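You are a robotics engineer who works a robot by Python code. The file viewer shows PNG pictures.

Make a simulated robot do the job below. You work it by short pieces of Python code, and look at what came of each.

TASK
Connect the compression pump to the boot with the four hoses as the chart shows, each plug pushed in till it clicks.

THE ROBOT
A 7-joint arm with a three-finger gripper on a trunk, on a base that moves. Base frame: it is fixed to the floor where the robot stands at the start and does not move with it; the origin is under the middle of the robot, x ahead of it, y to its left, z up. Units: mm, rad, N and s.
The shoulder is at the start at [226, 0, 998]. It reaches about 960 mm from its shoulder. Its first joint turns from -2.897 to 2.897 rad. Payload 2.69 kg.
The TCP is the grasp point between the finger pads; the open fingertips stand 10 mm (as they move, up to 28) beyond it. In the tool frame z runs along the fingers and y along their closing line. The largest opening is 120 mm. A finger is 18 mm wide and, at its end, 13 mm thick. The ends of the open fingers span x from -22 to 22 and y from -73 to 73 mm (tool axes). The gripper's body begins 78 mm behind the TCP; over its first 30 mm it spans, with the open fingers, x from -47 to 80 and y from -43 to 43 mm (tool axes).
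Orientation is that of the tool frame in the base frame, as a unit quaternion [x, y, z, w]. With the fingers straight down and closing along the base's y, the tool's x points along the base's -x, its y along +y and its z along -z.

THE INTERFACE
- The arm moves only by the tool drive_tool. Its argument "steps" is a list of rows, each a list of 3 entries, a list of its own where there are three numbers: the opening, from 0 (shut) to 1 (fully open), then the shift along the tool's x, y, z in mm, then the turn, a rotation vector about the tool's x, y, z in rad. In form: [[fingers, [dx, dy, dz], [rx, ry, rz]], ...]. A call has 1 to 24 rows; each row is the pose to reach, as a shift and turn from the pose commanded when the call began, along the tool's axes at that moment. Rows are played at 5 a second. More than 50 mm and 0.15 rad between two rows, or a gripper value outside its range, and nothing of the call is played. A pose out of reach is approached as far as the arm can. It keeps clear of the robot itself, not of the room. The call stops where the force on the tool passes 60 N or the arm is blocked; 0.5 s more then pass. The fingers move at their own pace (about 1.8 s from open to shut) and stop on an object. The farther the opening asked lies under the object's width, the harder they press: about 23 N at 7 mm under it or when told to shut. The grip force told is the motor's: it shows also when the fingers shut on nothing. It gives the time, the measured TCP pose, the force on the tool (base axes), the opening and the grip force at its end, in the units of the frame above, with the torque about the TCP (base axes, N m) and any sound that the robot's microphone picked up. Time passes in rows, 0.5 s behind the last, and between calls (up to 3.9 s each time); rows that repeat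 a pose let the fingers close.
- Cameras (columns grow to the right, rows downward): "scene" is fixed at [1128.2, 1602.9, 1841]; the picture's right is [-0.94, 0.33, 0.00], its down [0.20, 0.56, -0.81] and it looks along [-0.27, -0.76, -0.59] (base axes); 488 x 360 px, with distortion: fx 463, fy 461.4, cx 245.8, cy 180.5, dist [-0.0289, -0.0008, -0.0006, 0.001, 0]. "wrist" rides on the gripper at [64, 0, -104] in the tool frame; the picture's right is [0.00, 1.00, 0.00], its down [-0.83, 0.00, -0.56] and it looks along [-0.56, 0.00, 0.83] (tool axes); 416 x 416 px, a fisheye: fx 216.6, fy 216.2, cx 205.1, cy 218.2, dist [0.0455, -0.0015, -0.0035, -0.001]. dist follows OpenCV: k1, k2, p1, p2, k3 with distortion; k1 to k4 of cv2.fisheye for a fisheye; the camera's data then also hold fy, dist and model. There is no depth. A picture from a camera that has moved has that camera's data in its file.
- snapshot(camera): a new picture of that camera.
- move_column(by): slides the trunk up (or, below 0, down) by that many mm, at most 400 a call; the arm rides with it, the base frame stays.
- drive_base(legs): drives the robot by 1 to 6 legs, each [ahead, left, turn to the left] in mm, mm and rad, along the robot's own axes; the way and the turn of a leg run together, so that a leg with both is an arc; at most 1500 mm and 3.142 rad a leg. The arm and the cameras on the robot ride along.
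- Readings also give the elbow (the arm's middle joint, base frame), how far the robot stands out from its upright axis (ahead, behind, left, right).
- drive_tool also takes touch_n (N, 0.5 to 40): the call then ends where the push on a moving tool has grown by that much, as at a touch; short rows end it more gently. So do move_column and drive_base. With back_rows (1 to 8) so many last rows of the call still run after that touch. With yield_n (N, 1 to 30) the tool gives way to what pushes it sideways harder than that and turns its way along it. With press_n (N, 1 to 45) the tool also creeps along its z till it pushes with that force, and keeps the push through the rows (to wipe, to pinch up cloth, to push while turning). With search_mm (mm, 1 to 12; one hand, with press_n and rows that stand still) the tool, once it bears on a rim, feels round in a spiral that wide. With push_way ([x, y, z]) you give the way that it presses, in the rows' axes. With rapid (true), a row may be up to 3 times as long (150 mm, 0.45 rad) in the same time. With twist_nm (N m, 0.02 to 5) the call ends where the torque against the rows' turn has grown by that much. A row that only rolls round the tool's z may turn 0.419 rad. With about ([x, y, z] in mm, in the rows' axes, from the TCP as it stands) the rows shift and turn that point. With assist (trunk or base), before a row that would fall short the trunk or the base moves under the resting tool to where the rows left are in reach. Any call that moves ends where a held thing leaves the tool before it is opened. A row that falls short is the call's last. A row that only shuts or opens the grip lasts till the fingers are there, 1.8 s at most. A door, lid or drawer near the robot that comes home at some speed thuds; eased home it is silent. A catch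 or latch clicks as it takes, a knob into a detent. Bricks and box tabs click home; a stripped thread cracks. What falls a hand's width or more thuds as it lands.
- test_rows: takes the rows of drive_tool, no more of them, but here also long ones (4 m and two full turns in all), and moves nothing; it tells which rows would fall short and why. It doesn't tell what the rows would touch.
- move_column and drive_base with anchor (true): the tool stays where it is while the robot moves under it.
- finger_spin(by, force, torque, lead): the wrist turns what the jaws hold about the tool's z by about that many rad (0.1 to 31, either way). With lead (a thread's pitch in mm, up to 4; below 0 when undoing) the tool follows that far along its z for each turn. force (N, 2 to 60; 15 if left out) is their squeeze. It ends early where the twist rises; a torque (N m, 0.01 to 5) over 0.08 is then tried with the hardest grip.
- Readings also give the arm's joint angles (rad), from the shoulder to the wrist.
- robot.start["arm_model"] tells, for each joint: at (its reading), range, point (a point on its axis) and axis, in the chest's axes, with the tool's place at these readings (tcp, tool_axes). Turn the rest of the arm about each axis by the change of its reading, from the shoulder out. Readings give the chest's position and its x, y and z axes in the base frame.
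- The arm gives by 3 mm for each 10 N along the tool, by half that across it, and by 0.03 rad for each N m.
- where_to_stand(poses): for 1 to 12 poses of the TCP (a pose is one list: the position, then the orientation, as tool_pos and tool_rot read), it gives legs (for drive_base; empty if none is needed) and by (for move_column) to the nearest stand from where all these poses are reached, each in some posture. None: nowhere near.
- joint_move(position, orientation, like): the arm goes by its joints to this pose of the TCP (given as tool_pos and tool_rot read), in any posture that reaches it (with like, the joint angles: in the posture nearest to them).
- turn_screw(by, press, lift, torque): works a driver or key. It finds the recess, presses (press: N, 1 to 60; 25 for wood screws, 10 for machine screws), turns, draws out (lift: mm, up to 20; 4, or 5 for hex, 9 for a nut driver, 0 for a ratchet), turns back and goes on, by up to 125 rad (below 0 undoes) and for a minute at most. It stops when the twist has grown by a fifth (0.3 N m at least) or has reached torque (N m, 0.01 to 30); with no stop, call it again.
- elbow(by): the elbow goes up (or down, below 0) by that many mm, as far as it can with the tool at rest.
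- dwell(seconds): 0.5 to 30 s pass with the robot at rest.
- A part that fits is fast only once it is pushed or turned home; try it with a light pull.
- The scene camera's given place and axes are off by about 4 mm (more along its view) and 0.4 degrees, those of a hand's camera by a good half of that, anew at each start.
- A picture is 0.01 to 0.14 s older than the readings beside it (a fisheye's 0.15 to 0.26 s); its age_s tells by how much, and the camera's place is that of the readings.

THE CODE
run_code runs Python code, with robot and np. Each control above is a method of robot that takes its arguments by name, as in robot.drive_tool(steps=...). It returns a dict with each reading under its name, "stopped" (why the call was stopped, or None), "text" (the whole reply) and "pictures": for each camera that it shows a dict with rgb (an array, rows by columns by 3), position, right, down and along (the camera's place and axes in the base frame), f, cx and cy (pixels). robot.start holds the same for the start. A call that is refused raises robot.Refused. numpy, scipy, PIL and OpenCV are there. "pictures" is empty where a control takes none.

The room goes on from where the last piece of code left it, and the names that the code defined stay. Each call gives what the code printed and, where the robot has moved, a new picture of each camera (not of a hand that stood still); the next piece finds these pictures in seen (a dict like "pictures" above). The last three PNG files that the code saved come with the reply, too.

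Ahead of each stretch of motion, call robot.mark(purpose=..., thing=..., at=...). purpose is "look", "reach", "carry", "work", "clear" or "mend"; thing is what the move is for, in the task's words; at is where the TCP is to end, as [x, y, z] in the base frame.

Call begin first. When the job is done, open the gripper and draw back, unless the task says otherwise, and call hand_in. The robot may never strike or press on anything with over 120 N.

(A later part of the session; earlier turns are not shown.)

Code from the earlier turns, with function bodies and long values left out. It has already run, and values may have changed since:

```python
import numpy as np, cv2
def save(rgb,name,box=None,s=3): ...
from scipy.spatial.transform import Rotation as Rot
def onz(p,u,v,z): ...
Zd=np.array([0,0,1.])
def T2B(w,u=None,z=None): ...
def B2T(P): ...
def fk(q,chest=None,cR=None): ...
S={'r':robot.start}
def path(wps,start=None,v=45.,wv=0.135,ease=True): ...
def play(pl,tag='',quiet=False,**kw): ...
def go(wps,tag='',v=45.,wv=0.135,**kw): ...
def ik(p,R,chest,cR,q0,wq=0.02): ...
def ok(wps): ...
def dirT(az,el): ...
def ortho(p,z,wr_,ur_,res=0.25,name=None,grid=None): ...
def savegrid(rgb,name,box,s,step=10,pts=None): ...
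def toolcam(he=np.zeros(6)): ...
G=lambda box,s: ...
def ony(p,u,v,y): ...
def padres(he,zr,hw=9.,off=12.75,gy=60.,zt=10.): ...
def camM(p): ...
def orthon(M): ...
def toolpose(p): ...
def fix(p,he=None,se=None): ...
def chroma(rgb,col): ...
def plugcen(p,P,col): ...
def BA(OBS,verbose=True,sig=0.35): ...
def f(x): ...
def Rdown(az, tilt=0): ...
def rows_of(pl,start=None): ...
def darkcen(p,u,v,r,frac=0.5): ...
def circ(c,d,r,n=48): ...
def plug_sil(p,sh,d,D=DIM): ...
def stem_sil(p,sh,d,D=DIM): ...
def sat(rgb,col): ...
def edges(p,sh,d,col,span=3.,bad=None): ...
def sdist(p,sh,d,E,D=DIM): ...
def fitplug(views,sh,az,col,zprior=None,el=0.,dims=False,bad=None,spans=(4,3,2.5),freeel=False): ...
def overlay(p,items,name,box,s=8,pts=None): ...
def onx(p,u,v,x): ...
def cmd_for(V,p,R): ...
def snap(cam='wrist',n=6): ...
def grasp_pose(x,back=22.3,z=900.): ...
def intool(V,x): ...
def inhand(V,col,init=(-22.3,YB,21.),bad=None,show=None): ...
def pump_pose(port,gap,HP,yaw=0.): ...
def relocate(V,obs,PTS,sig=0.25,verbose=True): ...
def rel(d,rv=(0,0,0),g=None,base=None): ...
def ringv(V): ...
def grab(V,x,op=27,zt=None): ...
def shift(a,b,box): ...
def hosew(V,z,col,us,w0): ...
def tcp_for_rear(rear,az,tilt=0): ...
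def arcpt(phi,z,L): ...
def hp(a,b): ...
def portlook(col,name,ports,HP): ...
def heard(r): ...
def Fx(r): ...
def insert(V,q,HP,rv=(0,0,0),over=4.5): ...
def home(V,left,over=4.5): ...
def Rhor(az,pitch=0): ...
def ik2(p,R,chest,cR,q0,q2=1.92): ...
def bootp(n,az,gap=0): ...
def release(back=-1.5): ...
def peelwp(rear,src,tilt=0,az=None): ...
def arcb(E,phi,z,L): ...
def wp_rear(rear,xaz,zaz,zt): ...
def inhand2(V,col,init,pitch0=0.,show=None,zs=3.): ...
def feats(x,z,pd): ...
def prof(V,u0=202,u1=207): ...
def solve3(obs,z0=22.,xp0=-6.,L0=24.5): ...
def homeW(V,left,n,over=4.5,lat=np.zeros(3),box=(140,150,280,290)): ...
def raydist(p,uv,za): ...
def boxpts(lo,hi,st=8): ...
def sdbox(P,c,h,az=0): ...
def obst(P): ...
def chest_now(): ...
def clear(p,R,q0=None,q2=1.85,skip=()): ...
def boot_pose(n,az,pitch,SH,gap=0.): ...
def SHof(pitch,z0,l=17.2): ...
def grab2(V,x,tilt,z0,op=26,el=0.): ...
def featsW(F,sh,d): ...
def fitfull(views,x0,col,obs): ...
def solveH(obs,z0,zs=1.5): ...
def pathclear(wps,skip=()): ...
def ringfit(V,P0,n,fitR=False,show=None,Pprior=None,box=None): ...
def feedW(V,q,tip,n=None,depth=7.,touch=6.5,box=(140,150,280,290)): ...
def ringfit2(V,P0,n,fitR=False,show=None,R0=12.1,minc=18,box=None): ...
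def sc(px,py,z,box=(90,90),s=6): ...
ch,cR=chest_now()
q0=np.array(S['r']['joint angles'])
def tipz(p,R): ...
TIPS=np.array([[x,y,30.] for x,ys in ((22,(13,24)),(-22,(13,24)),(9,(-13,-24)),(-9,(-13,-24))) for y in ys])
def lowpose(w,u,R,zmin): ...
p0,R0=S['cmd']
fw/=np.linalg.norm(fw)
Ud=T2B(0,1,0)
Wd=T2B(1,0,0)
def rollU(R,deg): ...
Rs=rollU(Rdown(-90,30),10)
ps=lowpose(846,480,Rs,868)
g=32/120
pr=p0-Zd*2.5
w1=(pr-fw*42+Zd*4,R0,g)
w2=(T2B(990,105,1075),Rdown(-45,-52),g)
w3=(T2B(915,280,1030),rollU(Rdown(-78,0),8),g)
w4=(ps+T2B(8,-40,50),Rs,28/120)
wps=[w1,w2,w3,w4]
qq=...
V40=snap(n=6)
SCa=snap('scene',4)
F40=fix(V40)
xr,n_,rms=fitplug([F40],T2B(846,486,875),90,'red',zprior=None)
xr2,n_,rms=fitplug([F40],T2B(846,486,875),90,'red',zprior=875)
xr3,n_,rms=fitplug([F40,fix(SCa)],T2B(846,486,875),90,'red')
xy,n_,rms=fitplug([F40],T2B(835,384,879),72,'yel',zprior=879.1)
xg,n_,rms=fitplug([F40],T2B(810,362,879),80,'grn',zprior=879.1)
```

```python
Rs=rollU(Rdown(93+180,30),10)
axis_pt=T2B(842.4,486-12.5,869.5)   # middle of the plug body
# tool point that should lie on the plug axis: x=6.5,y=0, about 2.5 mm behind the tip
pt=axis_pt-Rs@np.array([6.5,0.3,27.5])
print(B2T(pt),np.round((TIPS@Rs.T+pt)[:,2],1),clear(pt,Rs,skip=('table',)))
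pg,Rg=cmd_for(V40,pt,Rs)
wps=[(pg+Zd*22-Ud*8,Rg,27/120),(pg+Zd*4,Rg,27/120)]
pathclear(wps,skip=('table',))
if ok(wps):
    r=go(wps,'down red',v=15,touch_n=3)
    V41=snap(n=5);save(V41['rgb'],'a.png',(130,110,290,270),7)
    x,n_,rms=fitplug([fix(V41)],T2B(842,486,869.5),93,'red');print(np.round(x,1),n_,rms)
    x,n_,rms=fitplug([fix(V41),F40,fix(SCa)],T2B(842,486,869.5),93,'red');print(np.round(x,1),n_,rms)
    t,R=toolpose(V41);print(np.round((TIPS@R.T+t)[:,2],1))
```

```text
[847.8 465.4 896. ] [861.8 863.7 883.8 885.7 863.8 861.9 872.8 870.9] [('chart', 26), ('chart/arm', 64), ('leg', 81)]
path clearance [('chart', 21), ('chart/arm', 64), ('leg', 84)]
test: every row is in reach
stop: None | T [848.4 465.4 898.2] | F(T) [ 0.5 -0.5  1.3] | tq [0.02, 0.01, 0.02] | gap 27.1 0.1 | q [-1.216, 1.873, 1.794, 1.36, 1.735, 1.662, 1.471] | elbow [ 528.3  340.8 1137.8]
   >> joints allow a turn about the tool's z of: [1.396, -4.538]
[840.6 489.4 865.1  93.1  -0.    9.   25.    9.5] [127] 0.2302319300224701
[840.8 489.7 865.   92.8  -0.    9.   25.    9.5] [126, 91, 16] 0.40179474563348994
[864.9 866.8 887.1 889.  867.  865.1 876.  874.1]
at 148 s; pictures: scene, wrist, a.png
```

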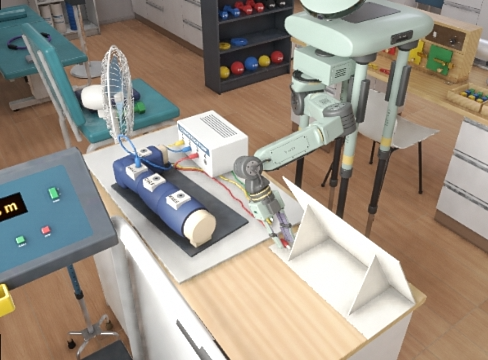

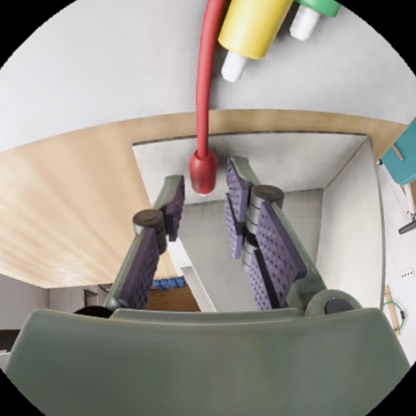

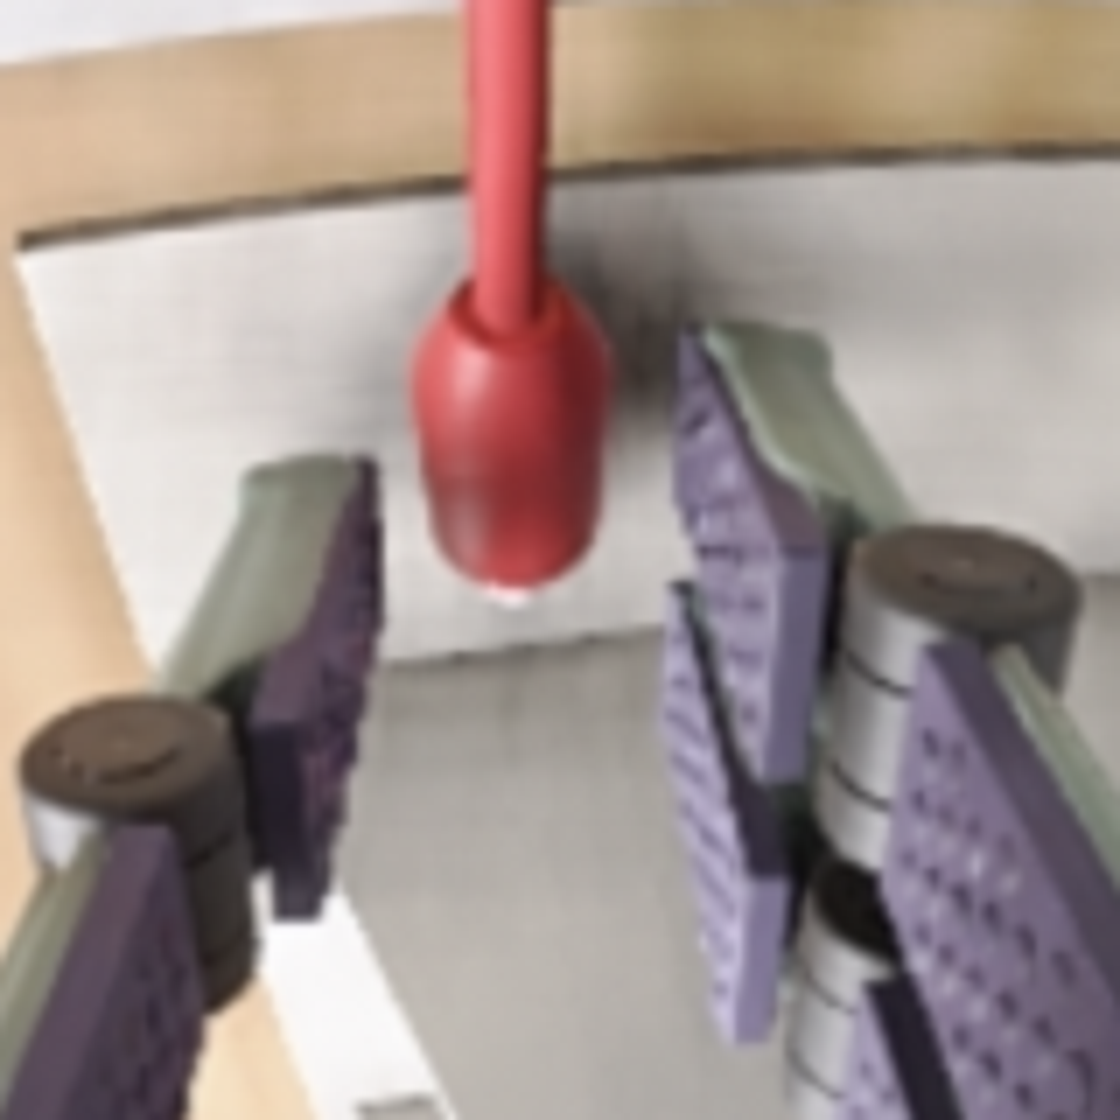

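```python
axis_pt=T2B(841.3,477,865.1)
pt=axis_pt-Rs@np.array([6.5,0.3,27.5])
print(B2T(pt),np.round((TIPS@Rs.T+pt)[:,2],1),clear(pt,Rs,skip=('table',)))
pg,Rg=cmd_for(V41,pt,Rs)
r=go([(pg+Zd*4,Rg,27/120),(pg,Rg,27/120)],'down red',v=3,touch_n=3)
if r['stopped']: 
    p,R=S['cmd'];r=play([(p+Zd*0.8,R,27/120)],'ease')
r=play([rel([0,0,0],g=0)]*2,'close')
V42=snap(n=5);save(V42['rgb'],'a.png',(130,110,290,270),7)
x,n_,rms=fitplug([fix(V42)],T2B(840.7,489.5,865),93,'red');print(np.round(x,1),n_,rms)
t,R=toolpose(V42);print(np.round((TIPS@R.T+t)[:,2],1),R.T@(T2B(x[:3])-t))
```

```text
[846.7 468.9 891.6] [857.4 859.3 879.4 881.3 859.4 857.5 868.4 866.5] [('chart', 26), ('chart/arm', 61), ('leg', 81)]
stop: stopped in row 5: the force on the tool changed by as much as was asked; the commanded pose now lies on the row's line, as far along as the tool got | T [848.2 468.  896.3] | F(T) [-0.3 -0.2  0.2] | tq [0.03, 0.0, 0.02] | gap 27.1 0.1 | q [-1.216, 1.869, 1.799, 1.353, 1.738, 1.655, 1.477] | elbow [ 531.6  344.7 1136.7]
   >> joints allow a turn about the tool's z of: [1.396, -4.538]
   >> stopped in row 5: the force on the tool changed by as much as was asked; the commanded pose now lies on the row's line, as far along as the tool got
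stop: None | T [848.3 468.2 895.9] | F(T) [ 0.5 -0.5 -0.3] | tq [0.01, 0.01, 0.02] | gap 27.1 0.0 | q [-1.216, 1.869, 1.799, 1.353, 1.738, 1.655, 1.477] | elbow [ 531.6  344.7 1136.7]
   >> joints allow a turn about the tool's z of: [1.396, -4.538]
stop: None | T [848.4 468.  895.9] | F(T) [ 0.4 -0.6  0.7] | tq [-0.01, -0.02, 0.05] | gap 18.1 23.3 | q [-1.216, 1.869, 1.799, 1.351, 1.737, 1.655, 1.484] | elbow [ 531.6  344.7 1136.7]
   >> mean force: [-0.13, -0.05, -0.29]
   >> joints allow a turn about the tool's z of: [1.396, -4.538]
[842.5 487.2 868.1  93.5  -0.    9.   25.    9.5] [131] 0.24893245842860418
[861.2 863.1 883.2 885.2 863.2 861.3 872.2 870.3] [-2.7  0.8 34. ]
at 152 s; pictures: scene, wrist, a.png
```

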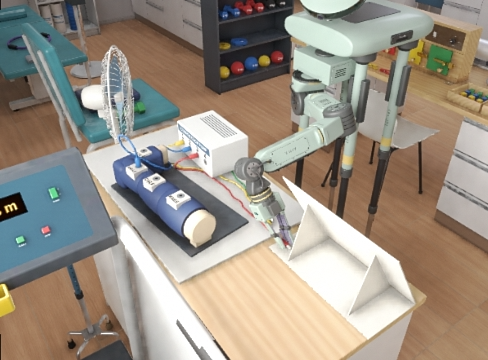

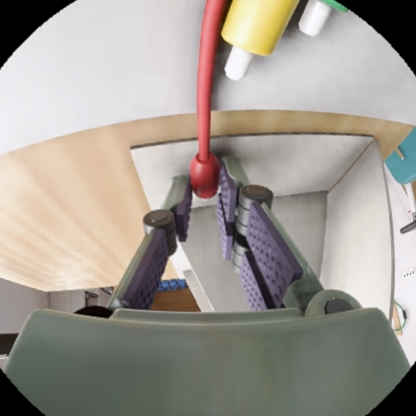

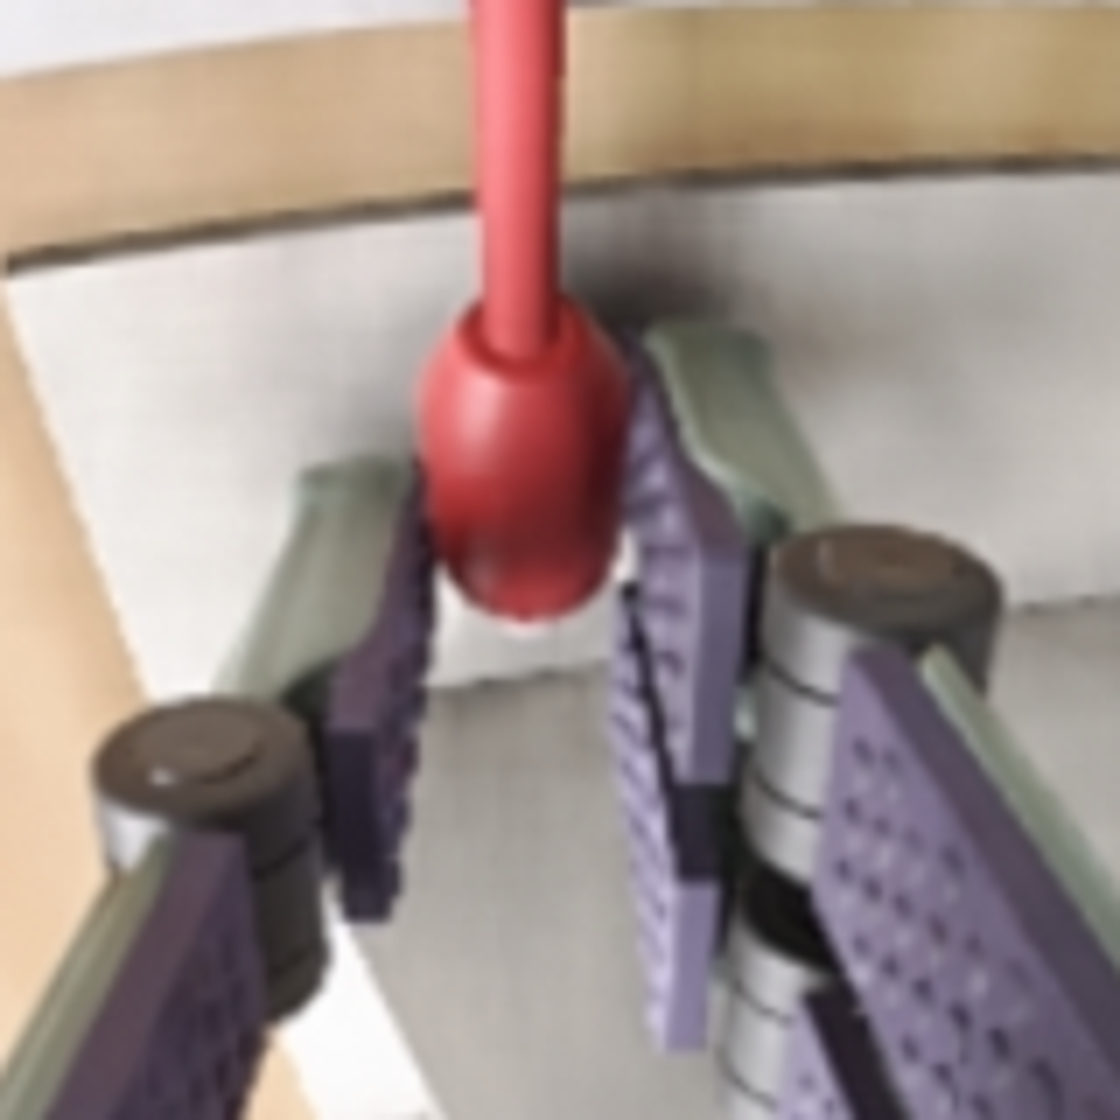

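```python
p,R=S['cmd']
Rz=lambda d:Rot.from_rotvec(Zd*np.radians(d)).as_matrix()
R2=Rz(-9)@R
off=R@np.array([6.5,0.3,28.]);off2=R2@np.array([6.5,0.3,28.])
pe=p+off+T2B(106,-1,0)-off2
wps=[(p+Zd*5+Wd*6,R,0),(pe+Zd*5-Wd*8,R2,0),(pe-Zd*1.0,R2,0)]
pathclear(wps,skip=('table',))
if ok(wps):
    robot.mark(purpose='mend',thing='red hose far plug: lay it clear of the chart and the yellow plug',at=[float(v) for v in pe])
    r=go(wps,'swing red',v=20)
    V43=snap(n=4);save(V43['rgb'],'a.png',None,3)
```

```text
path clearance [('leg', -4), ('chart', 32), ('leg/arm', 64), ('chart/arm', 68)]
test: every row is in reach
stop: None | T [951.4 466.4 893.3] | F(T) [-0.7  0.2  0.5] | tq [-0.03, 0.03, -0.03] | gap 18.1 22.5 | q [-0.93, 1.796, 1.845, 0.932, 1.784, 1.574, 1.756] | elbow [ 614.7  292.8 1111. ]
   >> joints allow a turn about the tool's z of: [1.222, -4.887]
at 155 s; pictures: scene, wrist, a.png
```

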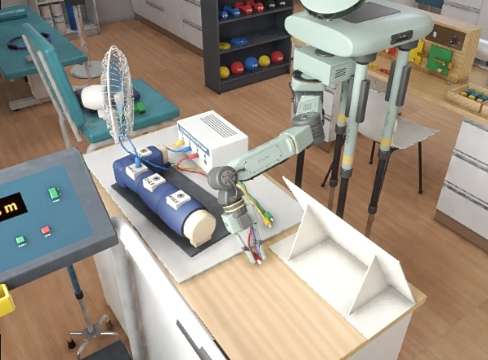

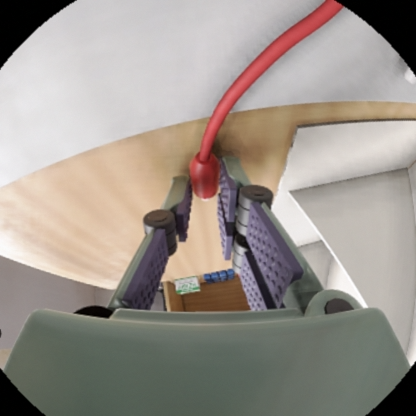

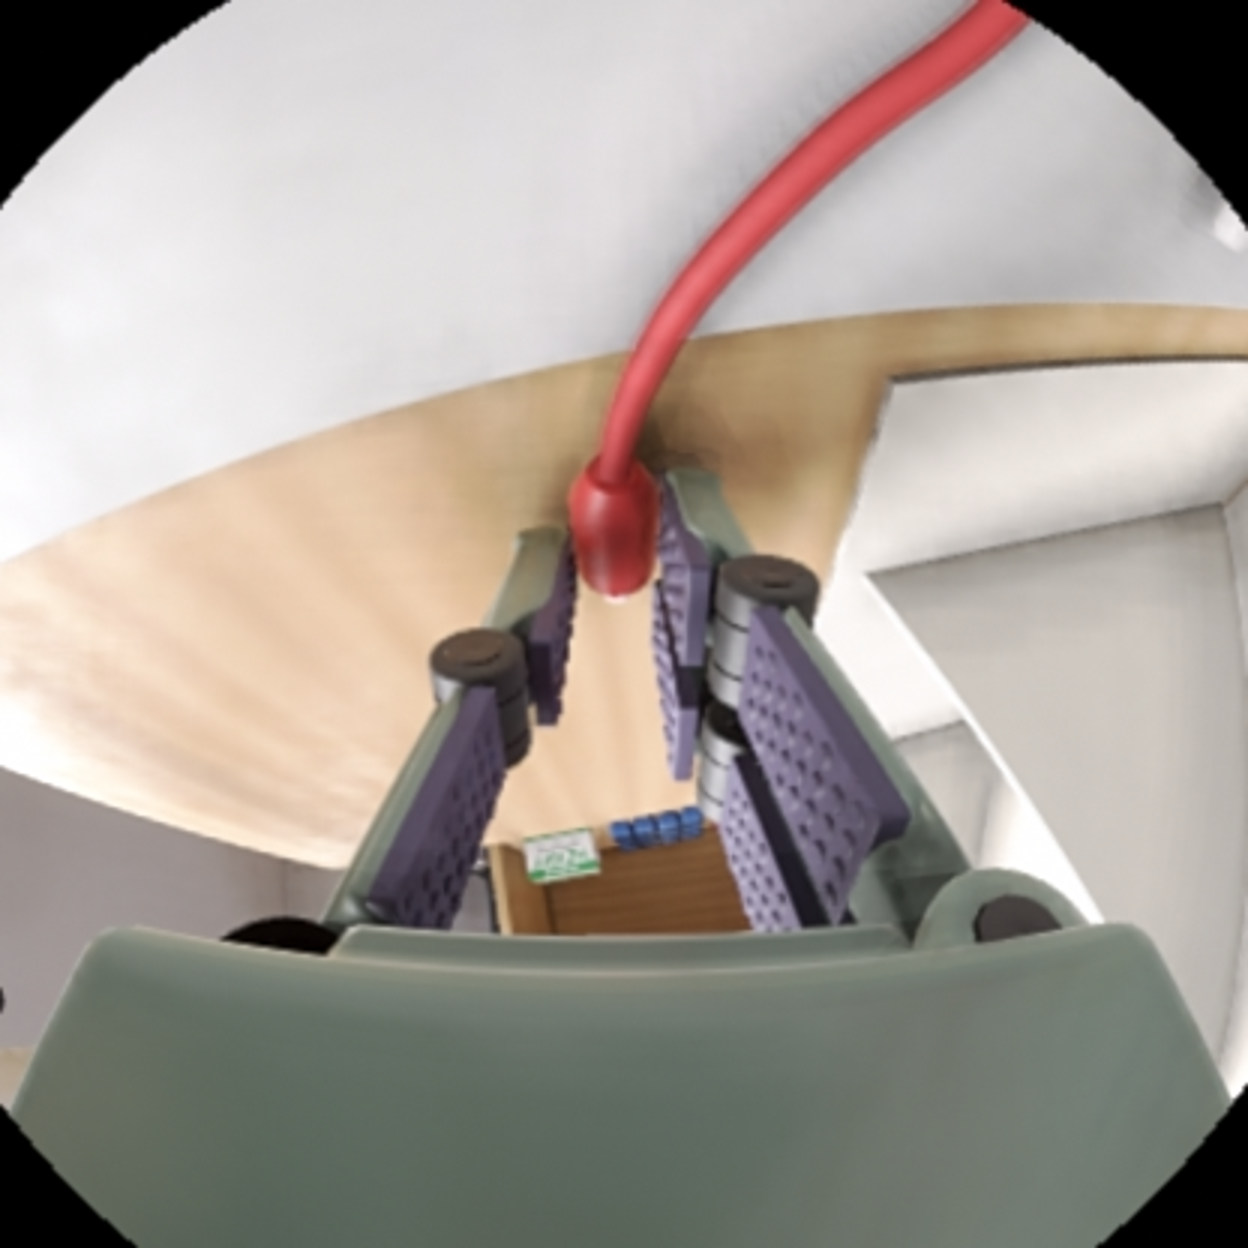

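```python
SCa=snap('scene',6);save(SCa['rgb'],'b.png',(150,130,330,290),7)
F43=fix(V43)
for a,b in ((1000,10),(880,105),(750,225),(670,330),(625,420)): print(B2T(onz(F43,a/3-.33,b/3-.33,874)))
```

```text
[890.4 370.3 874. ]
[905.2 384.5 874. ]
[921.5 400.9 874. ]
[933.1 416.4 874. ]
[941.4 433.  874. ]
at 159 s; pictures: b.png
```

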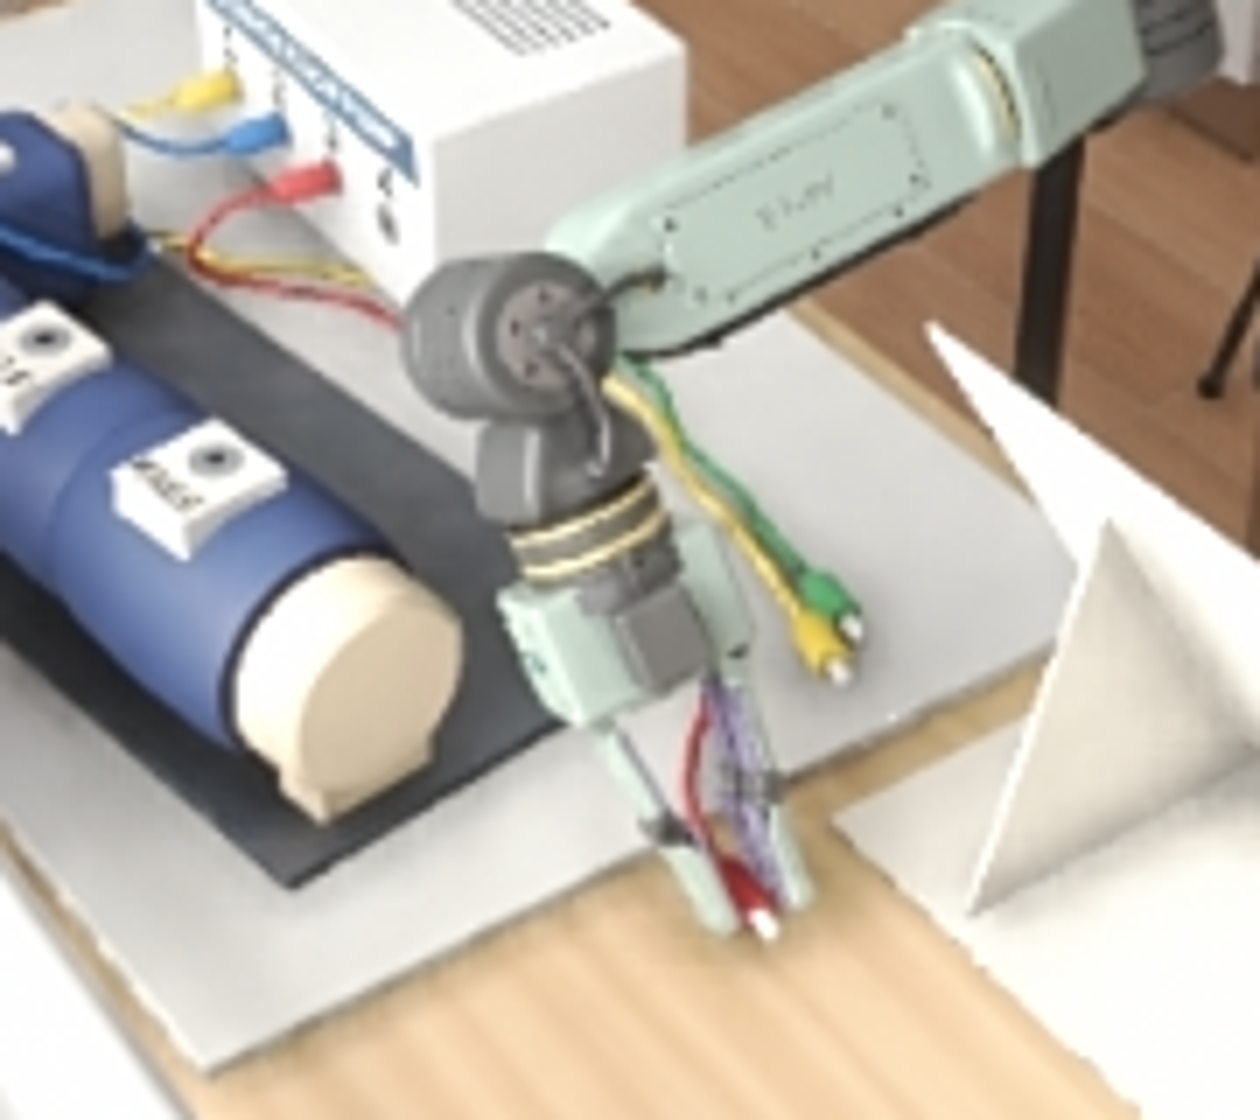

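```python
def gate(wps,skip=('table',),lim=5):
    pl=path(wps);worst={}
    for p,R,g in pl:
        for k,v in clear(p,R,skip=skip): worst[k]=min(worst.get(k,1e9),v)
    s=sorted(worst.items(),key=lambda a:a[1])[:4];print('path clearance',s)
    return ok(wps) and s[0][1]>=lim
ch,cR=chest_now()
for n,azs in (('FOOT',(-45,-52,-58,-64,-72)),('CALF',(-5,-12,-20)),('KNEE',(0,-10,-20))):
    for pit in (0,5,10):
        for az in azs:
            SHx=SHof(pit,24.);p,R=boot_pose(n,az,pit,SHx)
            qq,e=ik2(p,R,ch,cR,np.array([-1.06,1.25,1.29,1.83,2.27,0.49,-0.41]),1.3)
            print(n,pit,az,clear(p,R,qq,1.3,skip=(n,)),np.round(qq,2),round(e,1),B2T(fk(qq,ch,cR)[2][3]))
```

```text
FOOT 0 -45 [('pump/arm', -18), ('pump', -4), ('foot', 5)] [-1.1  1.3  1.5  1.9  1.7  0.2  0.1] 0.0 [567.4 323.9 945.6]
FOOT 0 -52 [('foot', 5), ('pump/arm', 7), ('pump', 13)] [-1.1  1.3  1.4  1.8  0.9  0.3  0.8] 0.0 [573.1 320.4 946.4]
FOOT 0 -58 [('foot', 5), ('leg', 29), ('pump/arm', 30)] [-1.1  1.3  1.4  1.7  0.7  0.4  1.1] 0.0 [581.9 314.5 947.2]
FOOT 0 -64 [('foot', 5), ('leg', 24), ('ANKLE', 30)] [-1.   1.3  1.4  1.6  3.7 -0.6 -1.9] 0.0 [593.9 305.8 948.2]
FOOT 0 -72 [('foot', 8), ('leg', 10), ('ANKLE', 22)] [-0.9  1.3  1.3  1.4  3.6 -0.8 -1.8] 0.0 [614.3 289.1 949.7]
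FOOT 5 -45 [('pump/arm', -9), ('pump', -6), ('foot', 9)] [-1.1  1.3  1.4  1.9  1.8  0.3  0. ] 0.0 [572.5 321.2 947.7]
FOOT 5 -52 [('foot', 9), ('pump/arm', 12), ('pump', 13)] [-1.1  1.3  1.4  1.8  1.2  0.4  0.6] 0.0 [578.  317.7 948.4]
FOOT 5 -58 [('foot', 9), ('leg', 32), ('pump/arm', 34)] [-1.   1.3  1.4  1.7  0.9  0.5  0.8] 0.0 [586.6 311.7 949.2]
FOOT 5 -64 [('foot', 9), ('leg', 28), ('ANKLE', 31)] [-1.   1.3  1.3  1.6  0.8  0.7  1. ] 0.0 [598.4 302.9 950.1]
FOOT 5 -72 [('foot', 12), ('leg', 15), ('ANKLE', 23)] [-0.9  1.3  1.3  1.4  0.7  0.9  1.2] 0.0 [618.5 286.  951.7]
FOOT 10 -45 [('pump', 7), ('pump/arm', 7), ('foot', 14)] [-1.1  1.3  1.3  1.9  1.8  0.5  0. ] 0.0 [580.1 316.6 949.8]
FOOT 10 -52 [('foot', 14), ('pump', 15), ('pump/arm', 23)] [-1.   1.3  1.3  1.8  1.4  0.5  0.4] 0.0 [585.3 313.1 950.5]
FOOT 10 -58 [('foot', 14), ('leg', 36), ('pump', 37)] [-1.   1.3  1.3  1.7  1.1  0.6  0.7] 0.0 [593.5 307.1 951.3]
FOOT 10 -64 [('foot', 14), ('ANKLE', 31), ('leg', 31)] [-1.   1.3  1.3  1.6  0.9  0.7  0.9] 0.0 [605.  298.2 952.2]
FOOT 10 -72 [('foot', 16), ('leg', 21), ('ANKLE', 23)] [-0.9  1.3  1.2  1.4  0.8  0.9  1. ] 0.0 [624.4 281.  953.8]
CALF 0 -5 [('pump/arm', 19), ('leg', 21), ('pump', 28)] [-1.2  1.3  1.4  2.   3.   0.7 -1.2] 0.0 [530.8 344.6 946.3]
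CALF 0 -12 [('leg', 17), ('pump/arm', 49), ('KNEE', 52)] [-1.3  1.3  1.4  1.9  2.9  0.5 -1.1] 0.0 [518.4 350.4 946.6]
CALF 0 -20 [('leg', 14), ('KNEE', 44), ('table/arm', 58)] [-1.3  1.3  1.4  1.9  2.5  0.3 -0.7] 0.0 [511.2 353.6 947.2]
CALF 5 -5 [('leg', 25), ('pump', 27), ('pump/arm', 28)] [-1.2  1.3  1.4  2.   2.9  0.7 -1. ] 0.0 [536.8 342.2 948.4]
CALF 5 -12 [('leg', 22), ('KNEE', 52), ('pump', 54)] [-1.2  1.3  1.4  1.9  2.7  0.6 -0.8] 0.0 [524.5 348.3 948.7]
CALF 5 -20 [('leg', 18), ('KNEE', 44), ('table/arm', 65)] [-1.3  1.3  1.4  1.9  2.3  0.4 -0.5] 0.0 [517.4 351.6 949.3]
CALF 10 -5 [('leg', 29), ('pump', 34), ('pump/arm', 41)] [-1.2  1.3  1.3  2.   2.7  0.8 -0.9] 0.0 [545.3 338.4 950.6]
CALF 10 -12 [('leg', 26), ('KNEE', 52), ('pump', 57)] [-1.2  1.3  1.3  1.9  2.5  0.7 -0.7] 0.0 [533.4 344.6 950.9]
CALF 10 -20 [('leg', 23), ('KNEE', 44), ('table/arm', 72)] [-1.2  1.3  1.3  1.9  2.1  0.6 -0.4] 0.0 [526.4 348.1 951.4]
KNEE 0 0 [('leg', 23), ('table/arm', 69), ('CALF', 81)] [-1.4  1.3  1.4  1.9  2.9  0.5 -1.1] 0.0 [468.3 368.1 947.4]
KNEE 0 -10 [('leg', 18), ('table/arm', 71), ('CALF', 92)] [-1.4  1.3  1.4  1.8  2.4  0.3 -0.6] 0.0 [458.9 370.7 948.1]
KNEE 0 -20 [('leg', 14), ('chart/arm', 66), ('table/arm', 69)] [-1.4  1.3  1.4  1.7  1.3  0.3  0.5] 0.0 [462.6 370.  949.1]
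KNEE 5 0 [('leg', 27), ('table/arm', 79), ('CALF', 82)] [-1.4  1.3  1.3  1.9  2.7  0.6 -0.9] 0.0 [474.9 366.8 949.5]
KNEE 5 -10 [('leg', 23), ('table/arm', 80), ('CALF', 93)] [-1.4  1.3  1.3  1.8  2.2  0.4 -0.4] 0.0 [465.5 369.6 950.1]
KNEE 5 -20 [('leg', 19), ('chart/arm', 68), ('table/arm', 79)] [-1.4  1.3  1.3  1.7  1.5  0.4  0.3] 0.0 [469.1 368.9 951.2]
KNEE 10 0 [('leg', 31), ('CALF', 83), ('table/arm', 87)] [-1.4  1.3  1.3  1.9  2.5  0.7 -0.7] 0.0 [484.5 364.5 951.6]
KNEE 10 -10 [('leg', 27), ('table/arm', 89), ('CALF', 94)] [-1.4  1.3  1.3  1.8  2.1  0.6 -0.3] 0.0 [475.3 367.5 952.3]
KNEE 10 -20 [('leg', 23), ('chart/arm', 70), ('table/arm', 87)] [-1.4  1.3  1.2  1.7  1.6  0.6  0.2] 0.0 [478.7 366.7 953.3]
at 159 s; pictures: none, as the robot has not moved
```

```python
p,R=S['cmd']
ay=T2B(dirT(76.6,0)) if False else dirT(76.6,0)
print(ay, Rdown(76.6+180,8)[:,0])
Ry=Rdown(76.6+180,8)
shy=T2B(834.4,385.7,879.1)
ayB=-Rdown(76.6+180,0)[:,0]
ph=shy+ayB*10+Zd*62
wps=[(p+Zd*32-Wd*3,R,28/120),(T2B(895,430,945),rollU(Rdown(80+180,18),4),26/120),(ph,Ry,25/120)]
if gate(wps,skip=('table','leg')):
    robot.mark(purpose='clear',thing='red hose far plug',at=[float(v) for v in wps[0][0]])
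    r=play([(p,R,28/120)]*2,'release',quiet=True)
    pl=path(wps,v=30)
    robot.mark(purpose='reach',thing='yellow hose far plug',at=[float(v) for v in ph-Zd*38])
    r=play(pl,'hover yellow')
    V44=snap(n=6);save(V44['rgb'],'a.png',None,3)
    SCa=snap('scene',6);save(SCa['rgb'],'b.png',(150,130,330,290),7)
```

```text
[0.2 1.  0. ] [ 0.  -1.  -0.1]
path clearance [('chart', 12), ('chart/arm', 60), ('leg/arm', 77), ('KNEE', 88)]
test: every row is in reach
stop: None | T [835.7 395.8 941.4] | F(T) [-0.1  0.4 -0.2] | tq [-0.02, -0.0, 0.04] | gap 25.2 0.0 | q [-1.412, 1.859, 1.529, 1.497, 1.424, 1.607, 1.721] | elbow [ 467.5  363.1 1142.6]
   >> joints allow a turn about the tool's z of: [1.222, -3.491]
at 166 s; pictures: scene, wrist, a.png, b.png
```

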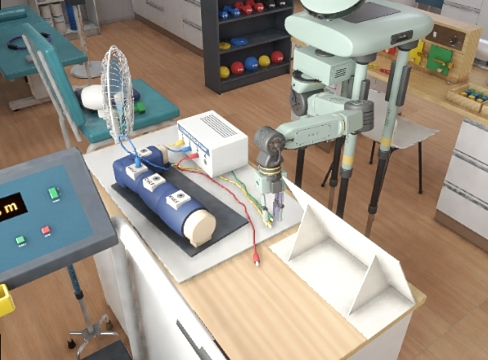

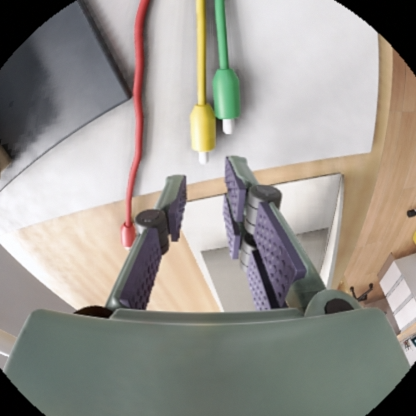

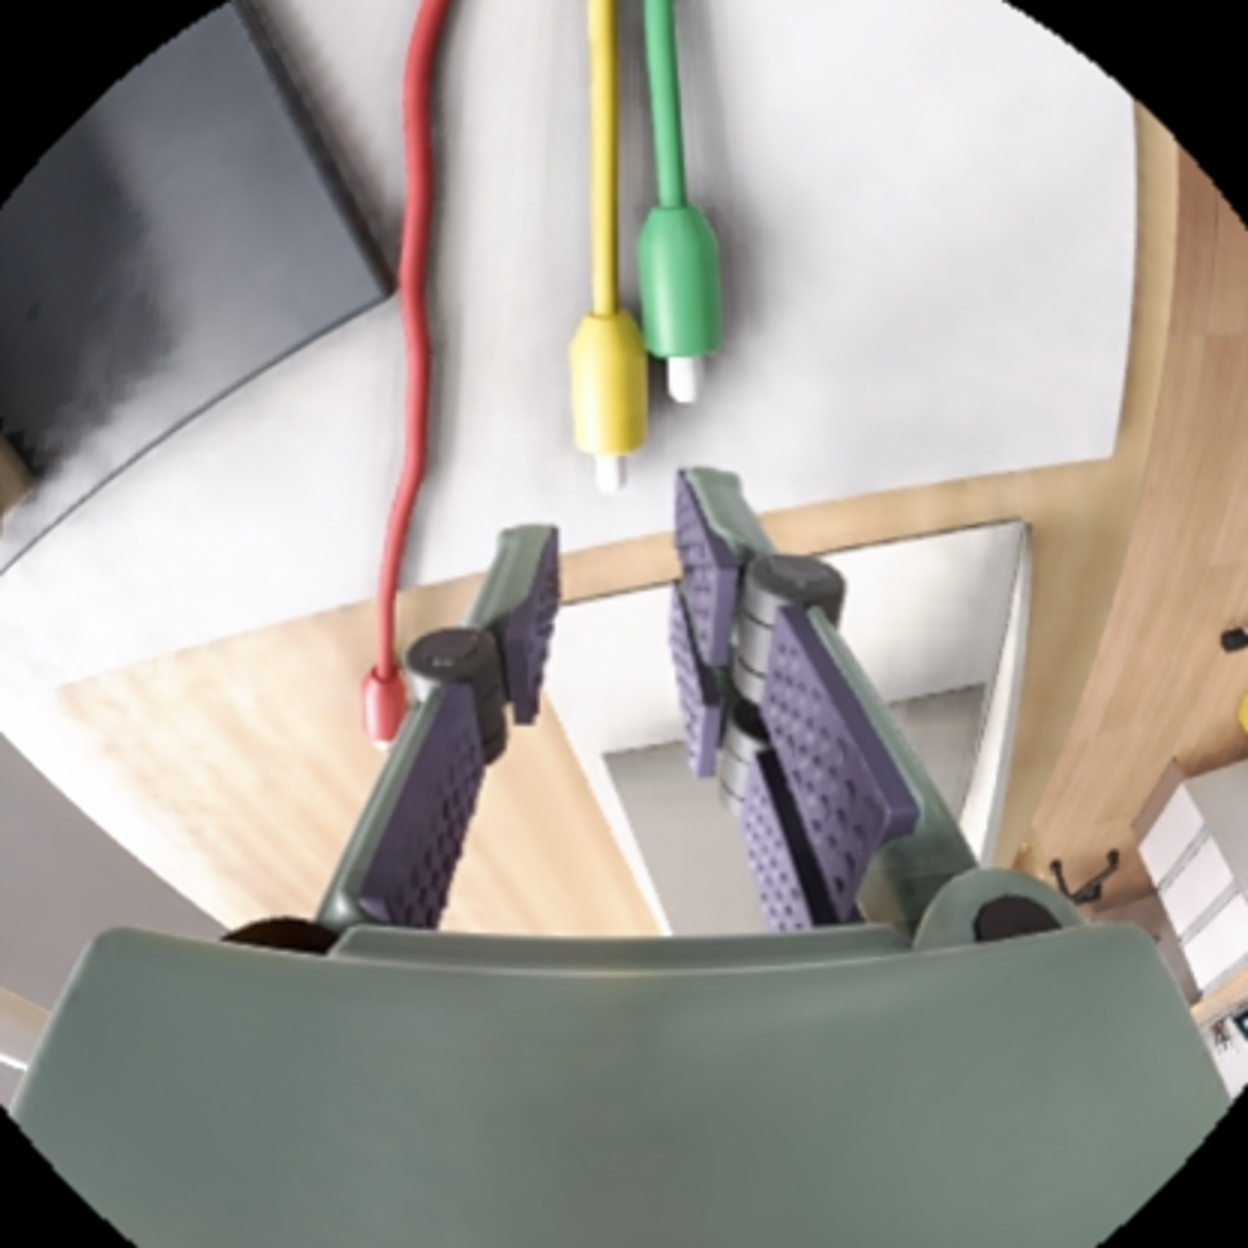

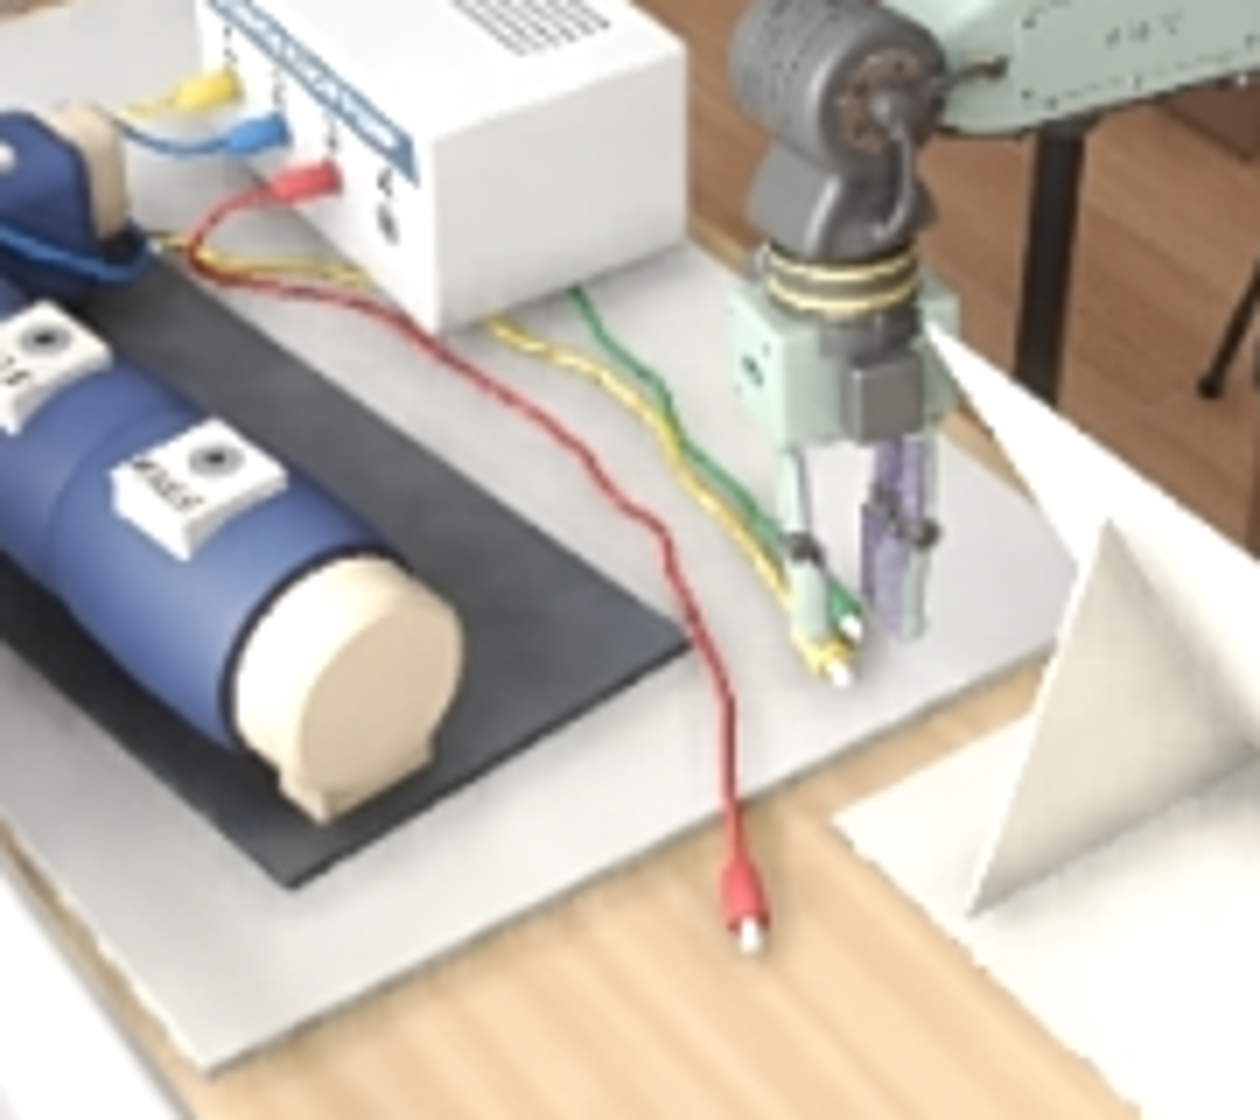

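```python
F44=fix(V44)
xy,n_,rms=fitplug([F44],T2B(834.4,385.7,879),76,'yel',zprior=879.1);print('yel',np.round(xy,2).tolist(),n_,rms)
xg,n_,rms=fitplug([F44],T2B(810.7,365.4,879),80,'grn',zprior=879.1);print('grn',np.round(xg,2).tolist(),n_,rms)
x2,n_,rms=fitplug([F44],T2B(834.4,385.7,879),76,'yel');print('yel free',np.round(x2,2).tolist(),n_,rms)
x2,n_,rms=fitplug([F44,F40],T2B(834.4,385.7,879),76,'yel');print('yel 2v',np.round(x2,2).tolist(),n_,rms)
x2,n_,rms=fitplug([F44,fix(SCa)],T2B(945,485,867),72,'red');print('red',np.round(x2,2).tolist(),n_,rms)
ortho(F44,879,(770,920),(280,440),0.2,'a.png',10)
t,R=toolpose(V44);print(B2T(t),B2T(S['cmd'][0]))
```

```text
yel [834.55, 384.21, 879.11, 76.49, -0.0, 9.04, 25.0, 9.5] [131] 0.14083741242205577
grn [811.51, 364.21, 879.11, 81.14, -0.0, 9.08, 25.0, 9.5] [150] 0.24496275926077662
yel free [834.42, 383.77, 880.37, 76.43, -0.0, 9.0, 25.0, 9.5] [133] 0.13885773926315972
yel 2v [834.76, 384.56, 880.61, 76.07, -0.01, 9.04, 25.0, 9.5] [129, 163] 0.34337455441818504
red [951.73, 482.44, 866.15, 67.53, -0.0, 8.99, 25.0, 9.5] [46, 21] 0.4064751393014738
[836.  395.4 941.8] [836.7 395.4 941.1]
at 166 s; pictures: a.png
```

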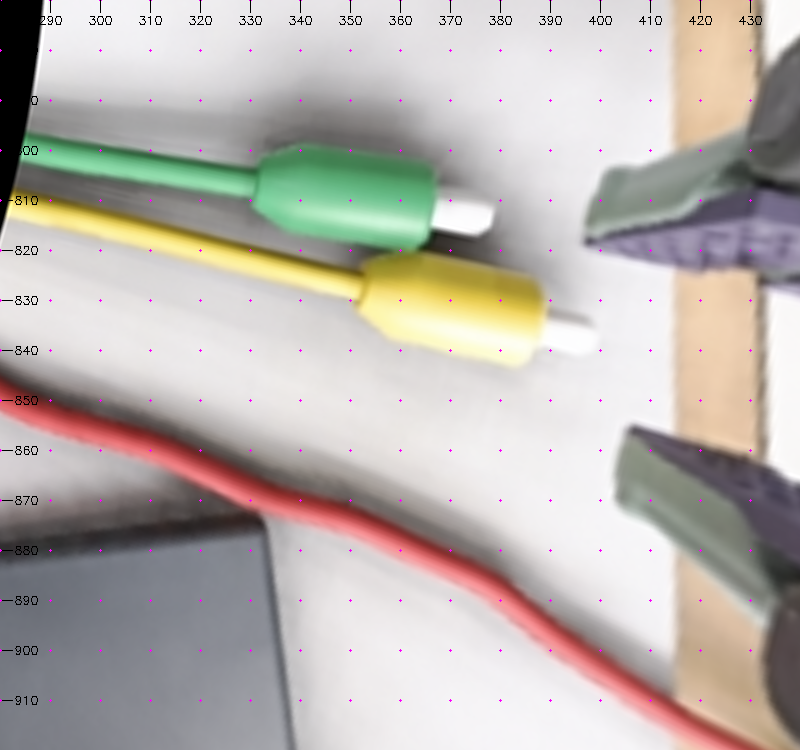

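```python
sh0=T2B(834.6,384.3,879.1);azy=76.4
aB=-Rdown(azy+180,0)[:,0];bB=Rdown(azy+180,0)[:,1]
print(B2T(bB*100))
def ypose(a,b,dyaw,z=904.3,g=25):
    p=sh0+aB*a+bB*b;p[2]=z;pc,Rc=cmd_for(V44,p,Rdown(azy+dyaw+180,8));return (pc,Rc,g/120)
wps=[ypose(10.2,0,0,925),ypose(10.2,0,0)]
if gate(wps+[ypose(10.2,-22,-6)],lim=8):
    r=go(wps,'down',v=12,touch_n=3.5)
    if not r['stopped']:
        r=go([ypose(10.2,-14,-3),ypose(7,-23,-6)],'ease aside',v=7)
    V45=snap(n=6);save(V45['rgb'],'a.png',(120,60,300,260),6)
    F45=fix(V45)
    xy,n_,rms=fitplug([F45],T2B(852,379,879),66,'yel',zprior=879.5,spans=(6,4,3,2.5));print('yel',np.round(xy,2).tolist(),n_,rms)
    xg,n_,rms=fitplug([F45],T2B(811.5,364.2,879),81,'grn',zprior=879.1);print('grn',np.round(xg,2).tolist(),n_,rms)
    ortho(F45,879,(780,920),(290,430),0.2,'b.png',10)
```

```text
[-97.2  23.5   0. ]
path clearance [('chart', 14), ('chart/arm', 44), ('leg', 88)]
test: every row is in reach
stop: None | T [837.6 395.8 902.7] | F(T) [ 0.3 -0.1 -0.6] | tq [0.01, -0.0, -0.01] | gap 25.2 0.1 | q [-1.408, 1.813, 1.576, 1.522, 1.466, 1.566, 1.702] | elbow [ 470.4  370.5 1124.5]
   >> joints allow a turn about the tool's z of: [1.222, -4.712]
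stop: None | T [857.1 386.8 902.4] | F(T) [-0.4  1.9  3.3] | tq [0.02, 0.08, -0.02] | gap 25.2 0.2 | q [-1.354, 1.806, 1.58, 1.477, 1.471, 1.566, 1.803] | elbow [ 487.7  366.7 1123.6]
   >> joints allow a turn about the tool's z of: [1.047, -4.712]
yel [849.41, 380.54, 879.48, 69.61, -0.0, 8.99, 25.0, 9.5] [174] 0.11486357317463519
grn [812.9, 364.87, 879.12, 80.1, -0.01, 9.03, 25.0, 9.5] [191] 0.13537156476033227
at 170 s; pictures: scene, wrist, a.png, b.png
```

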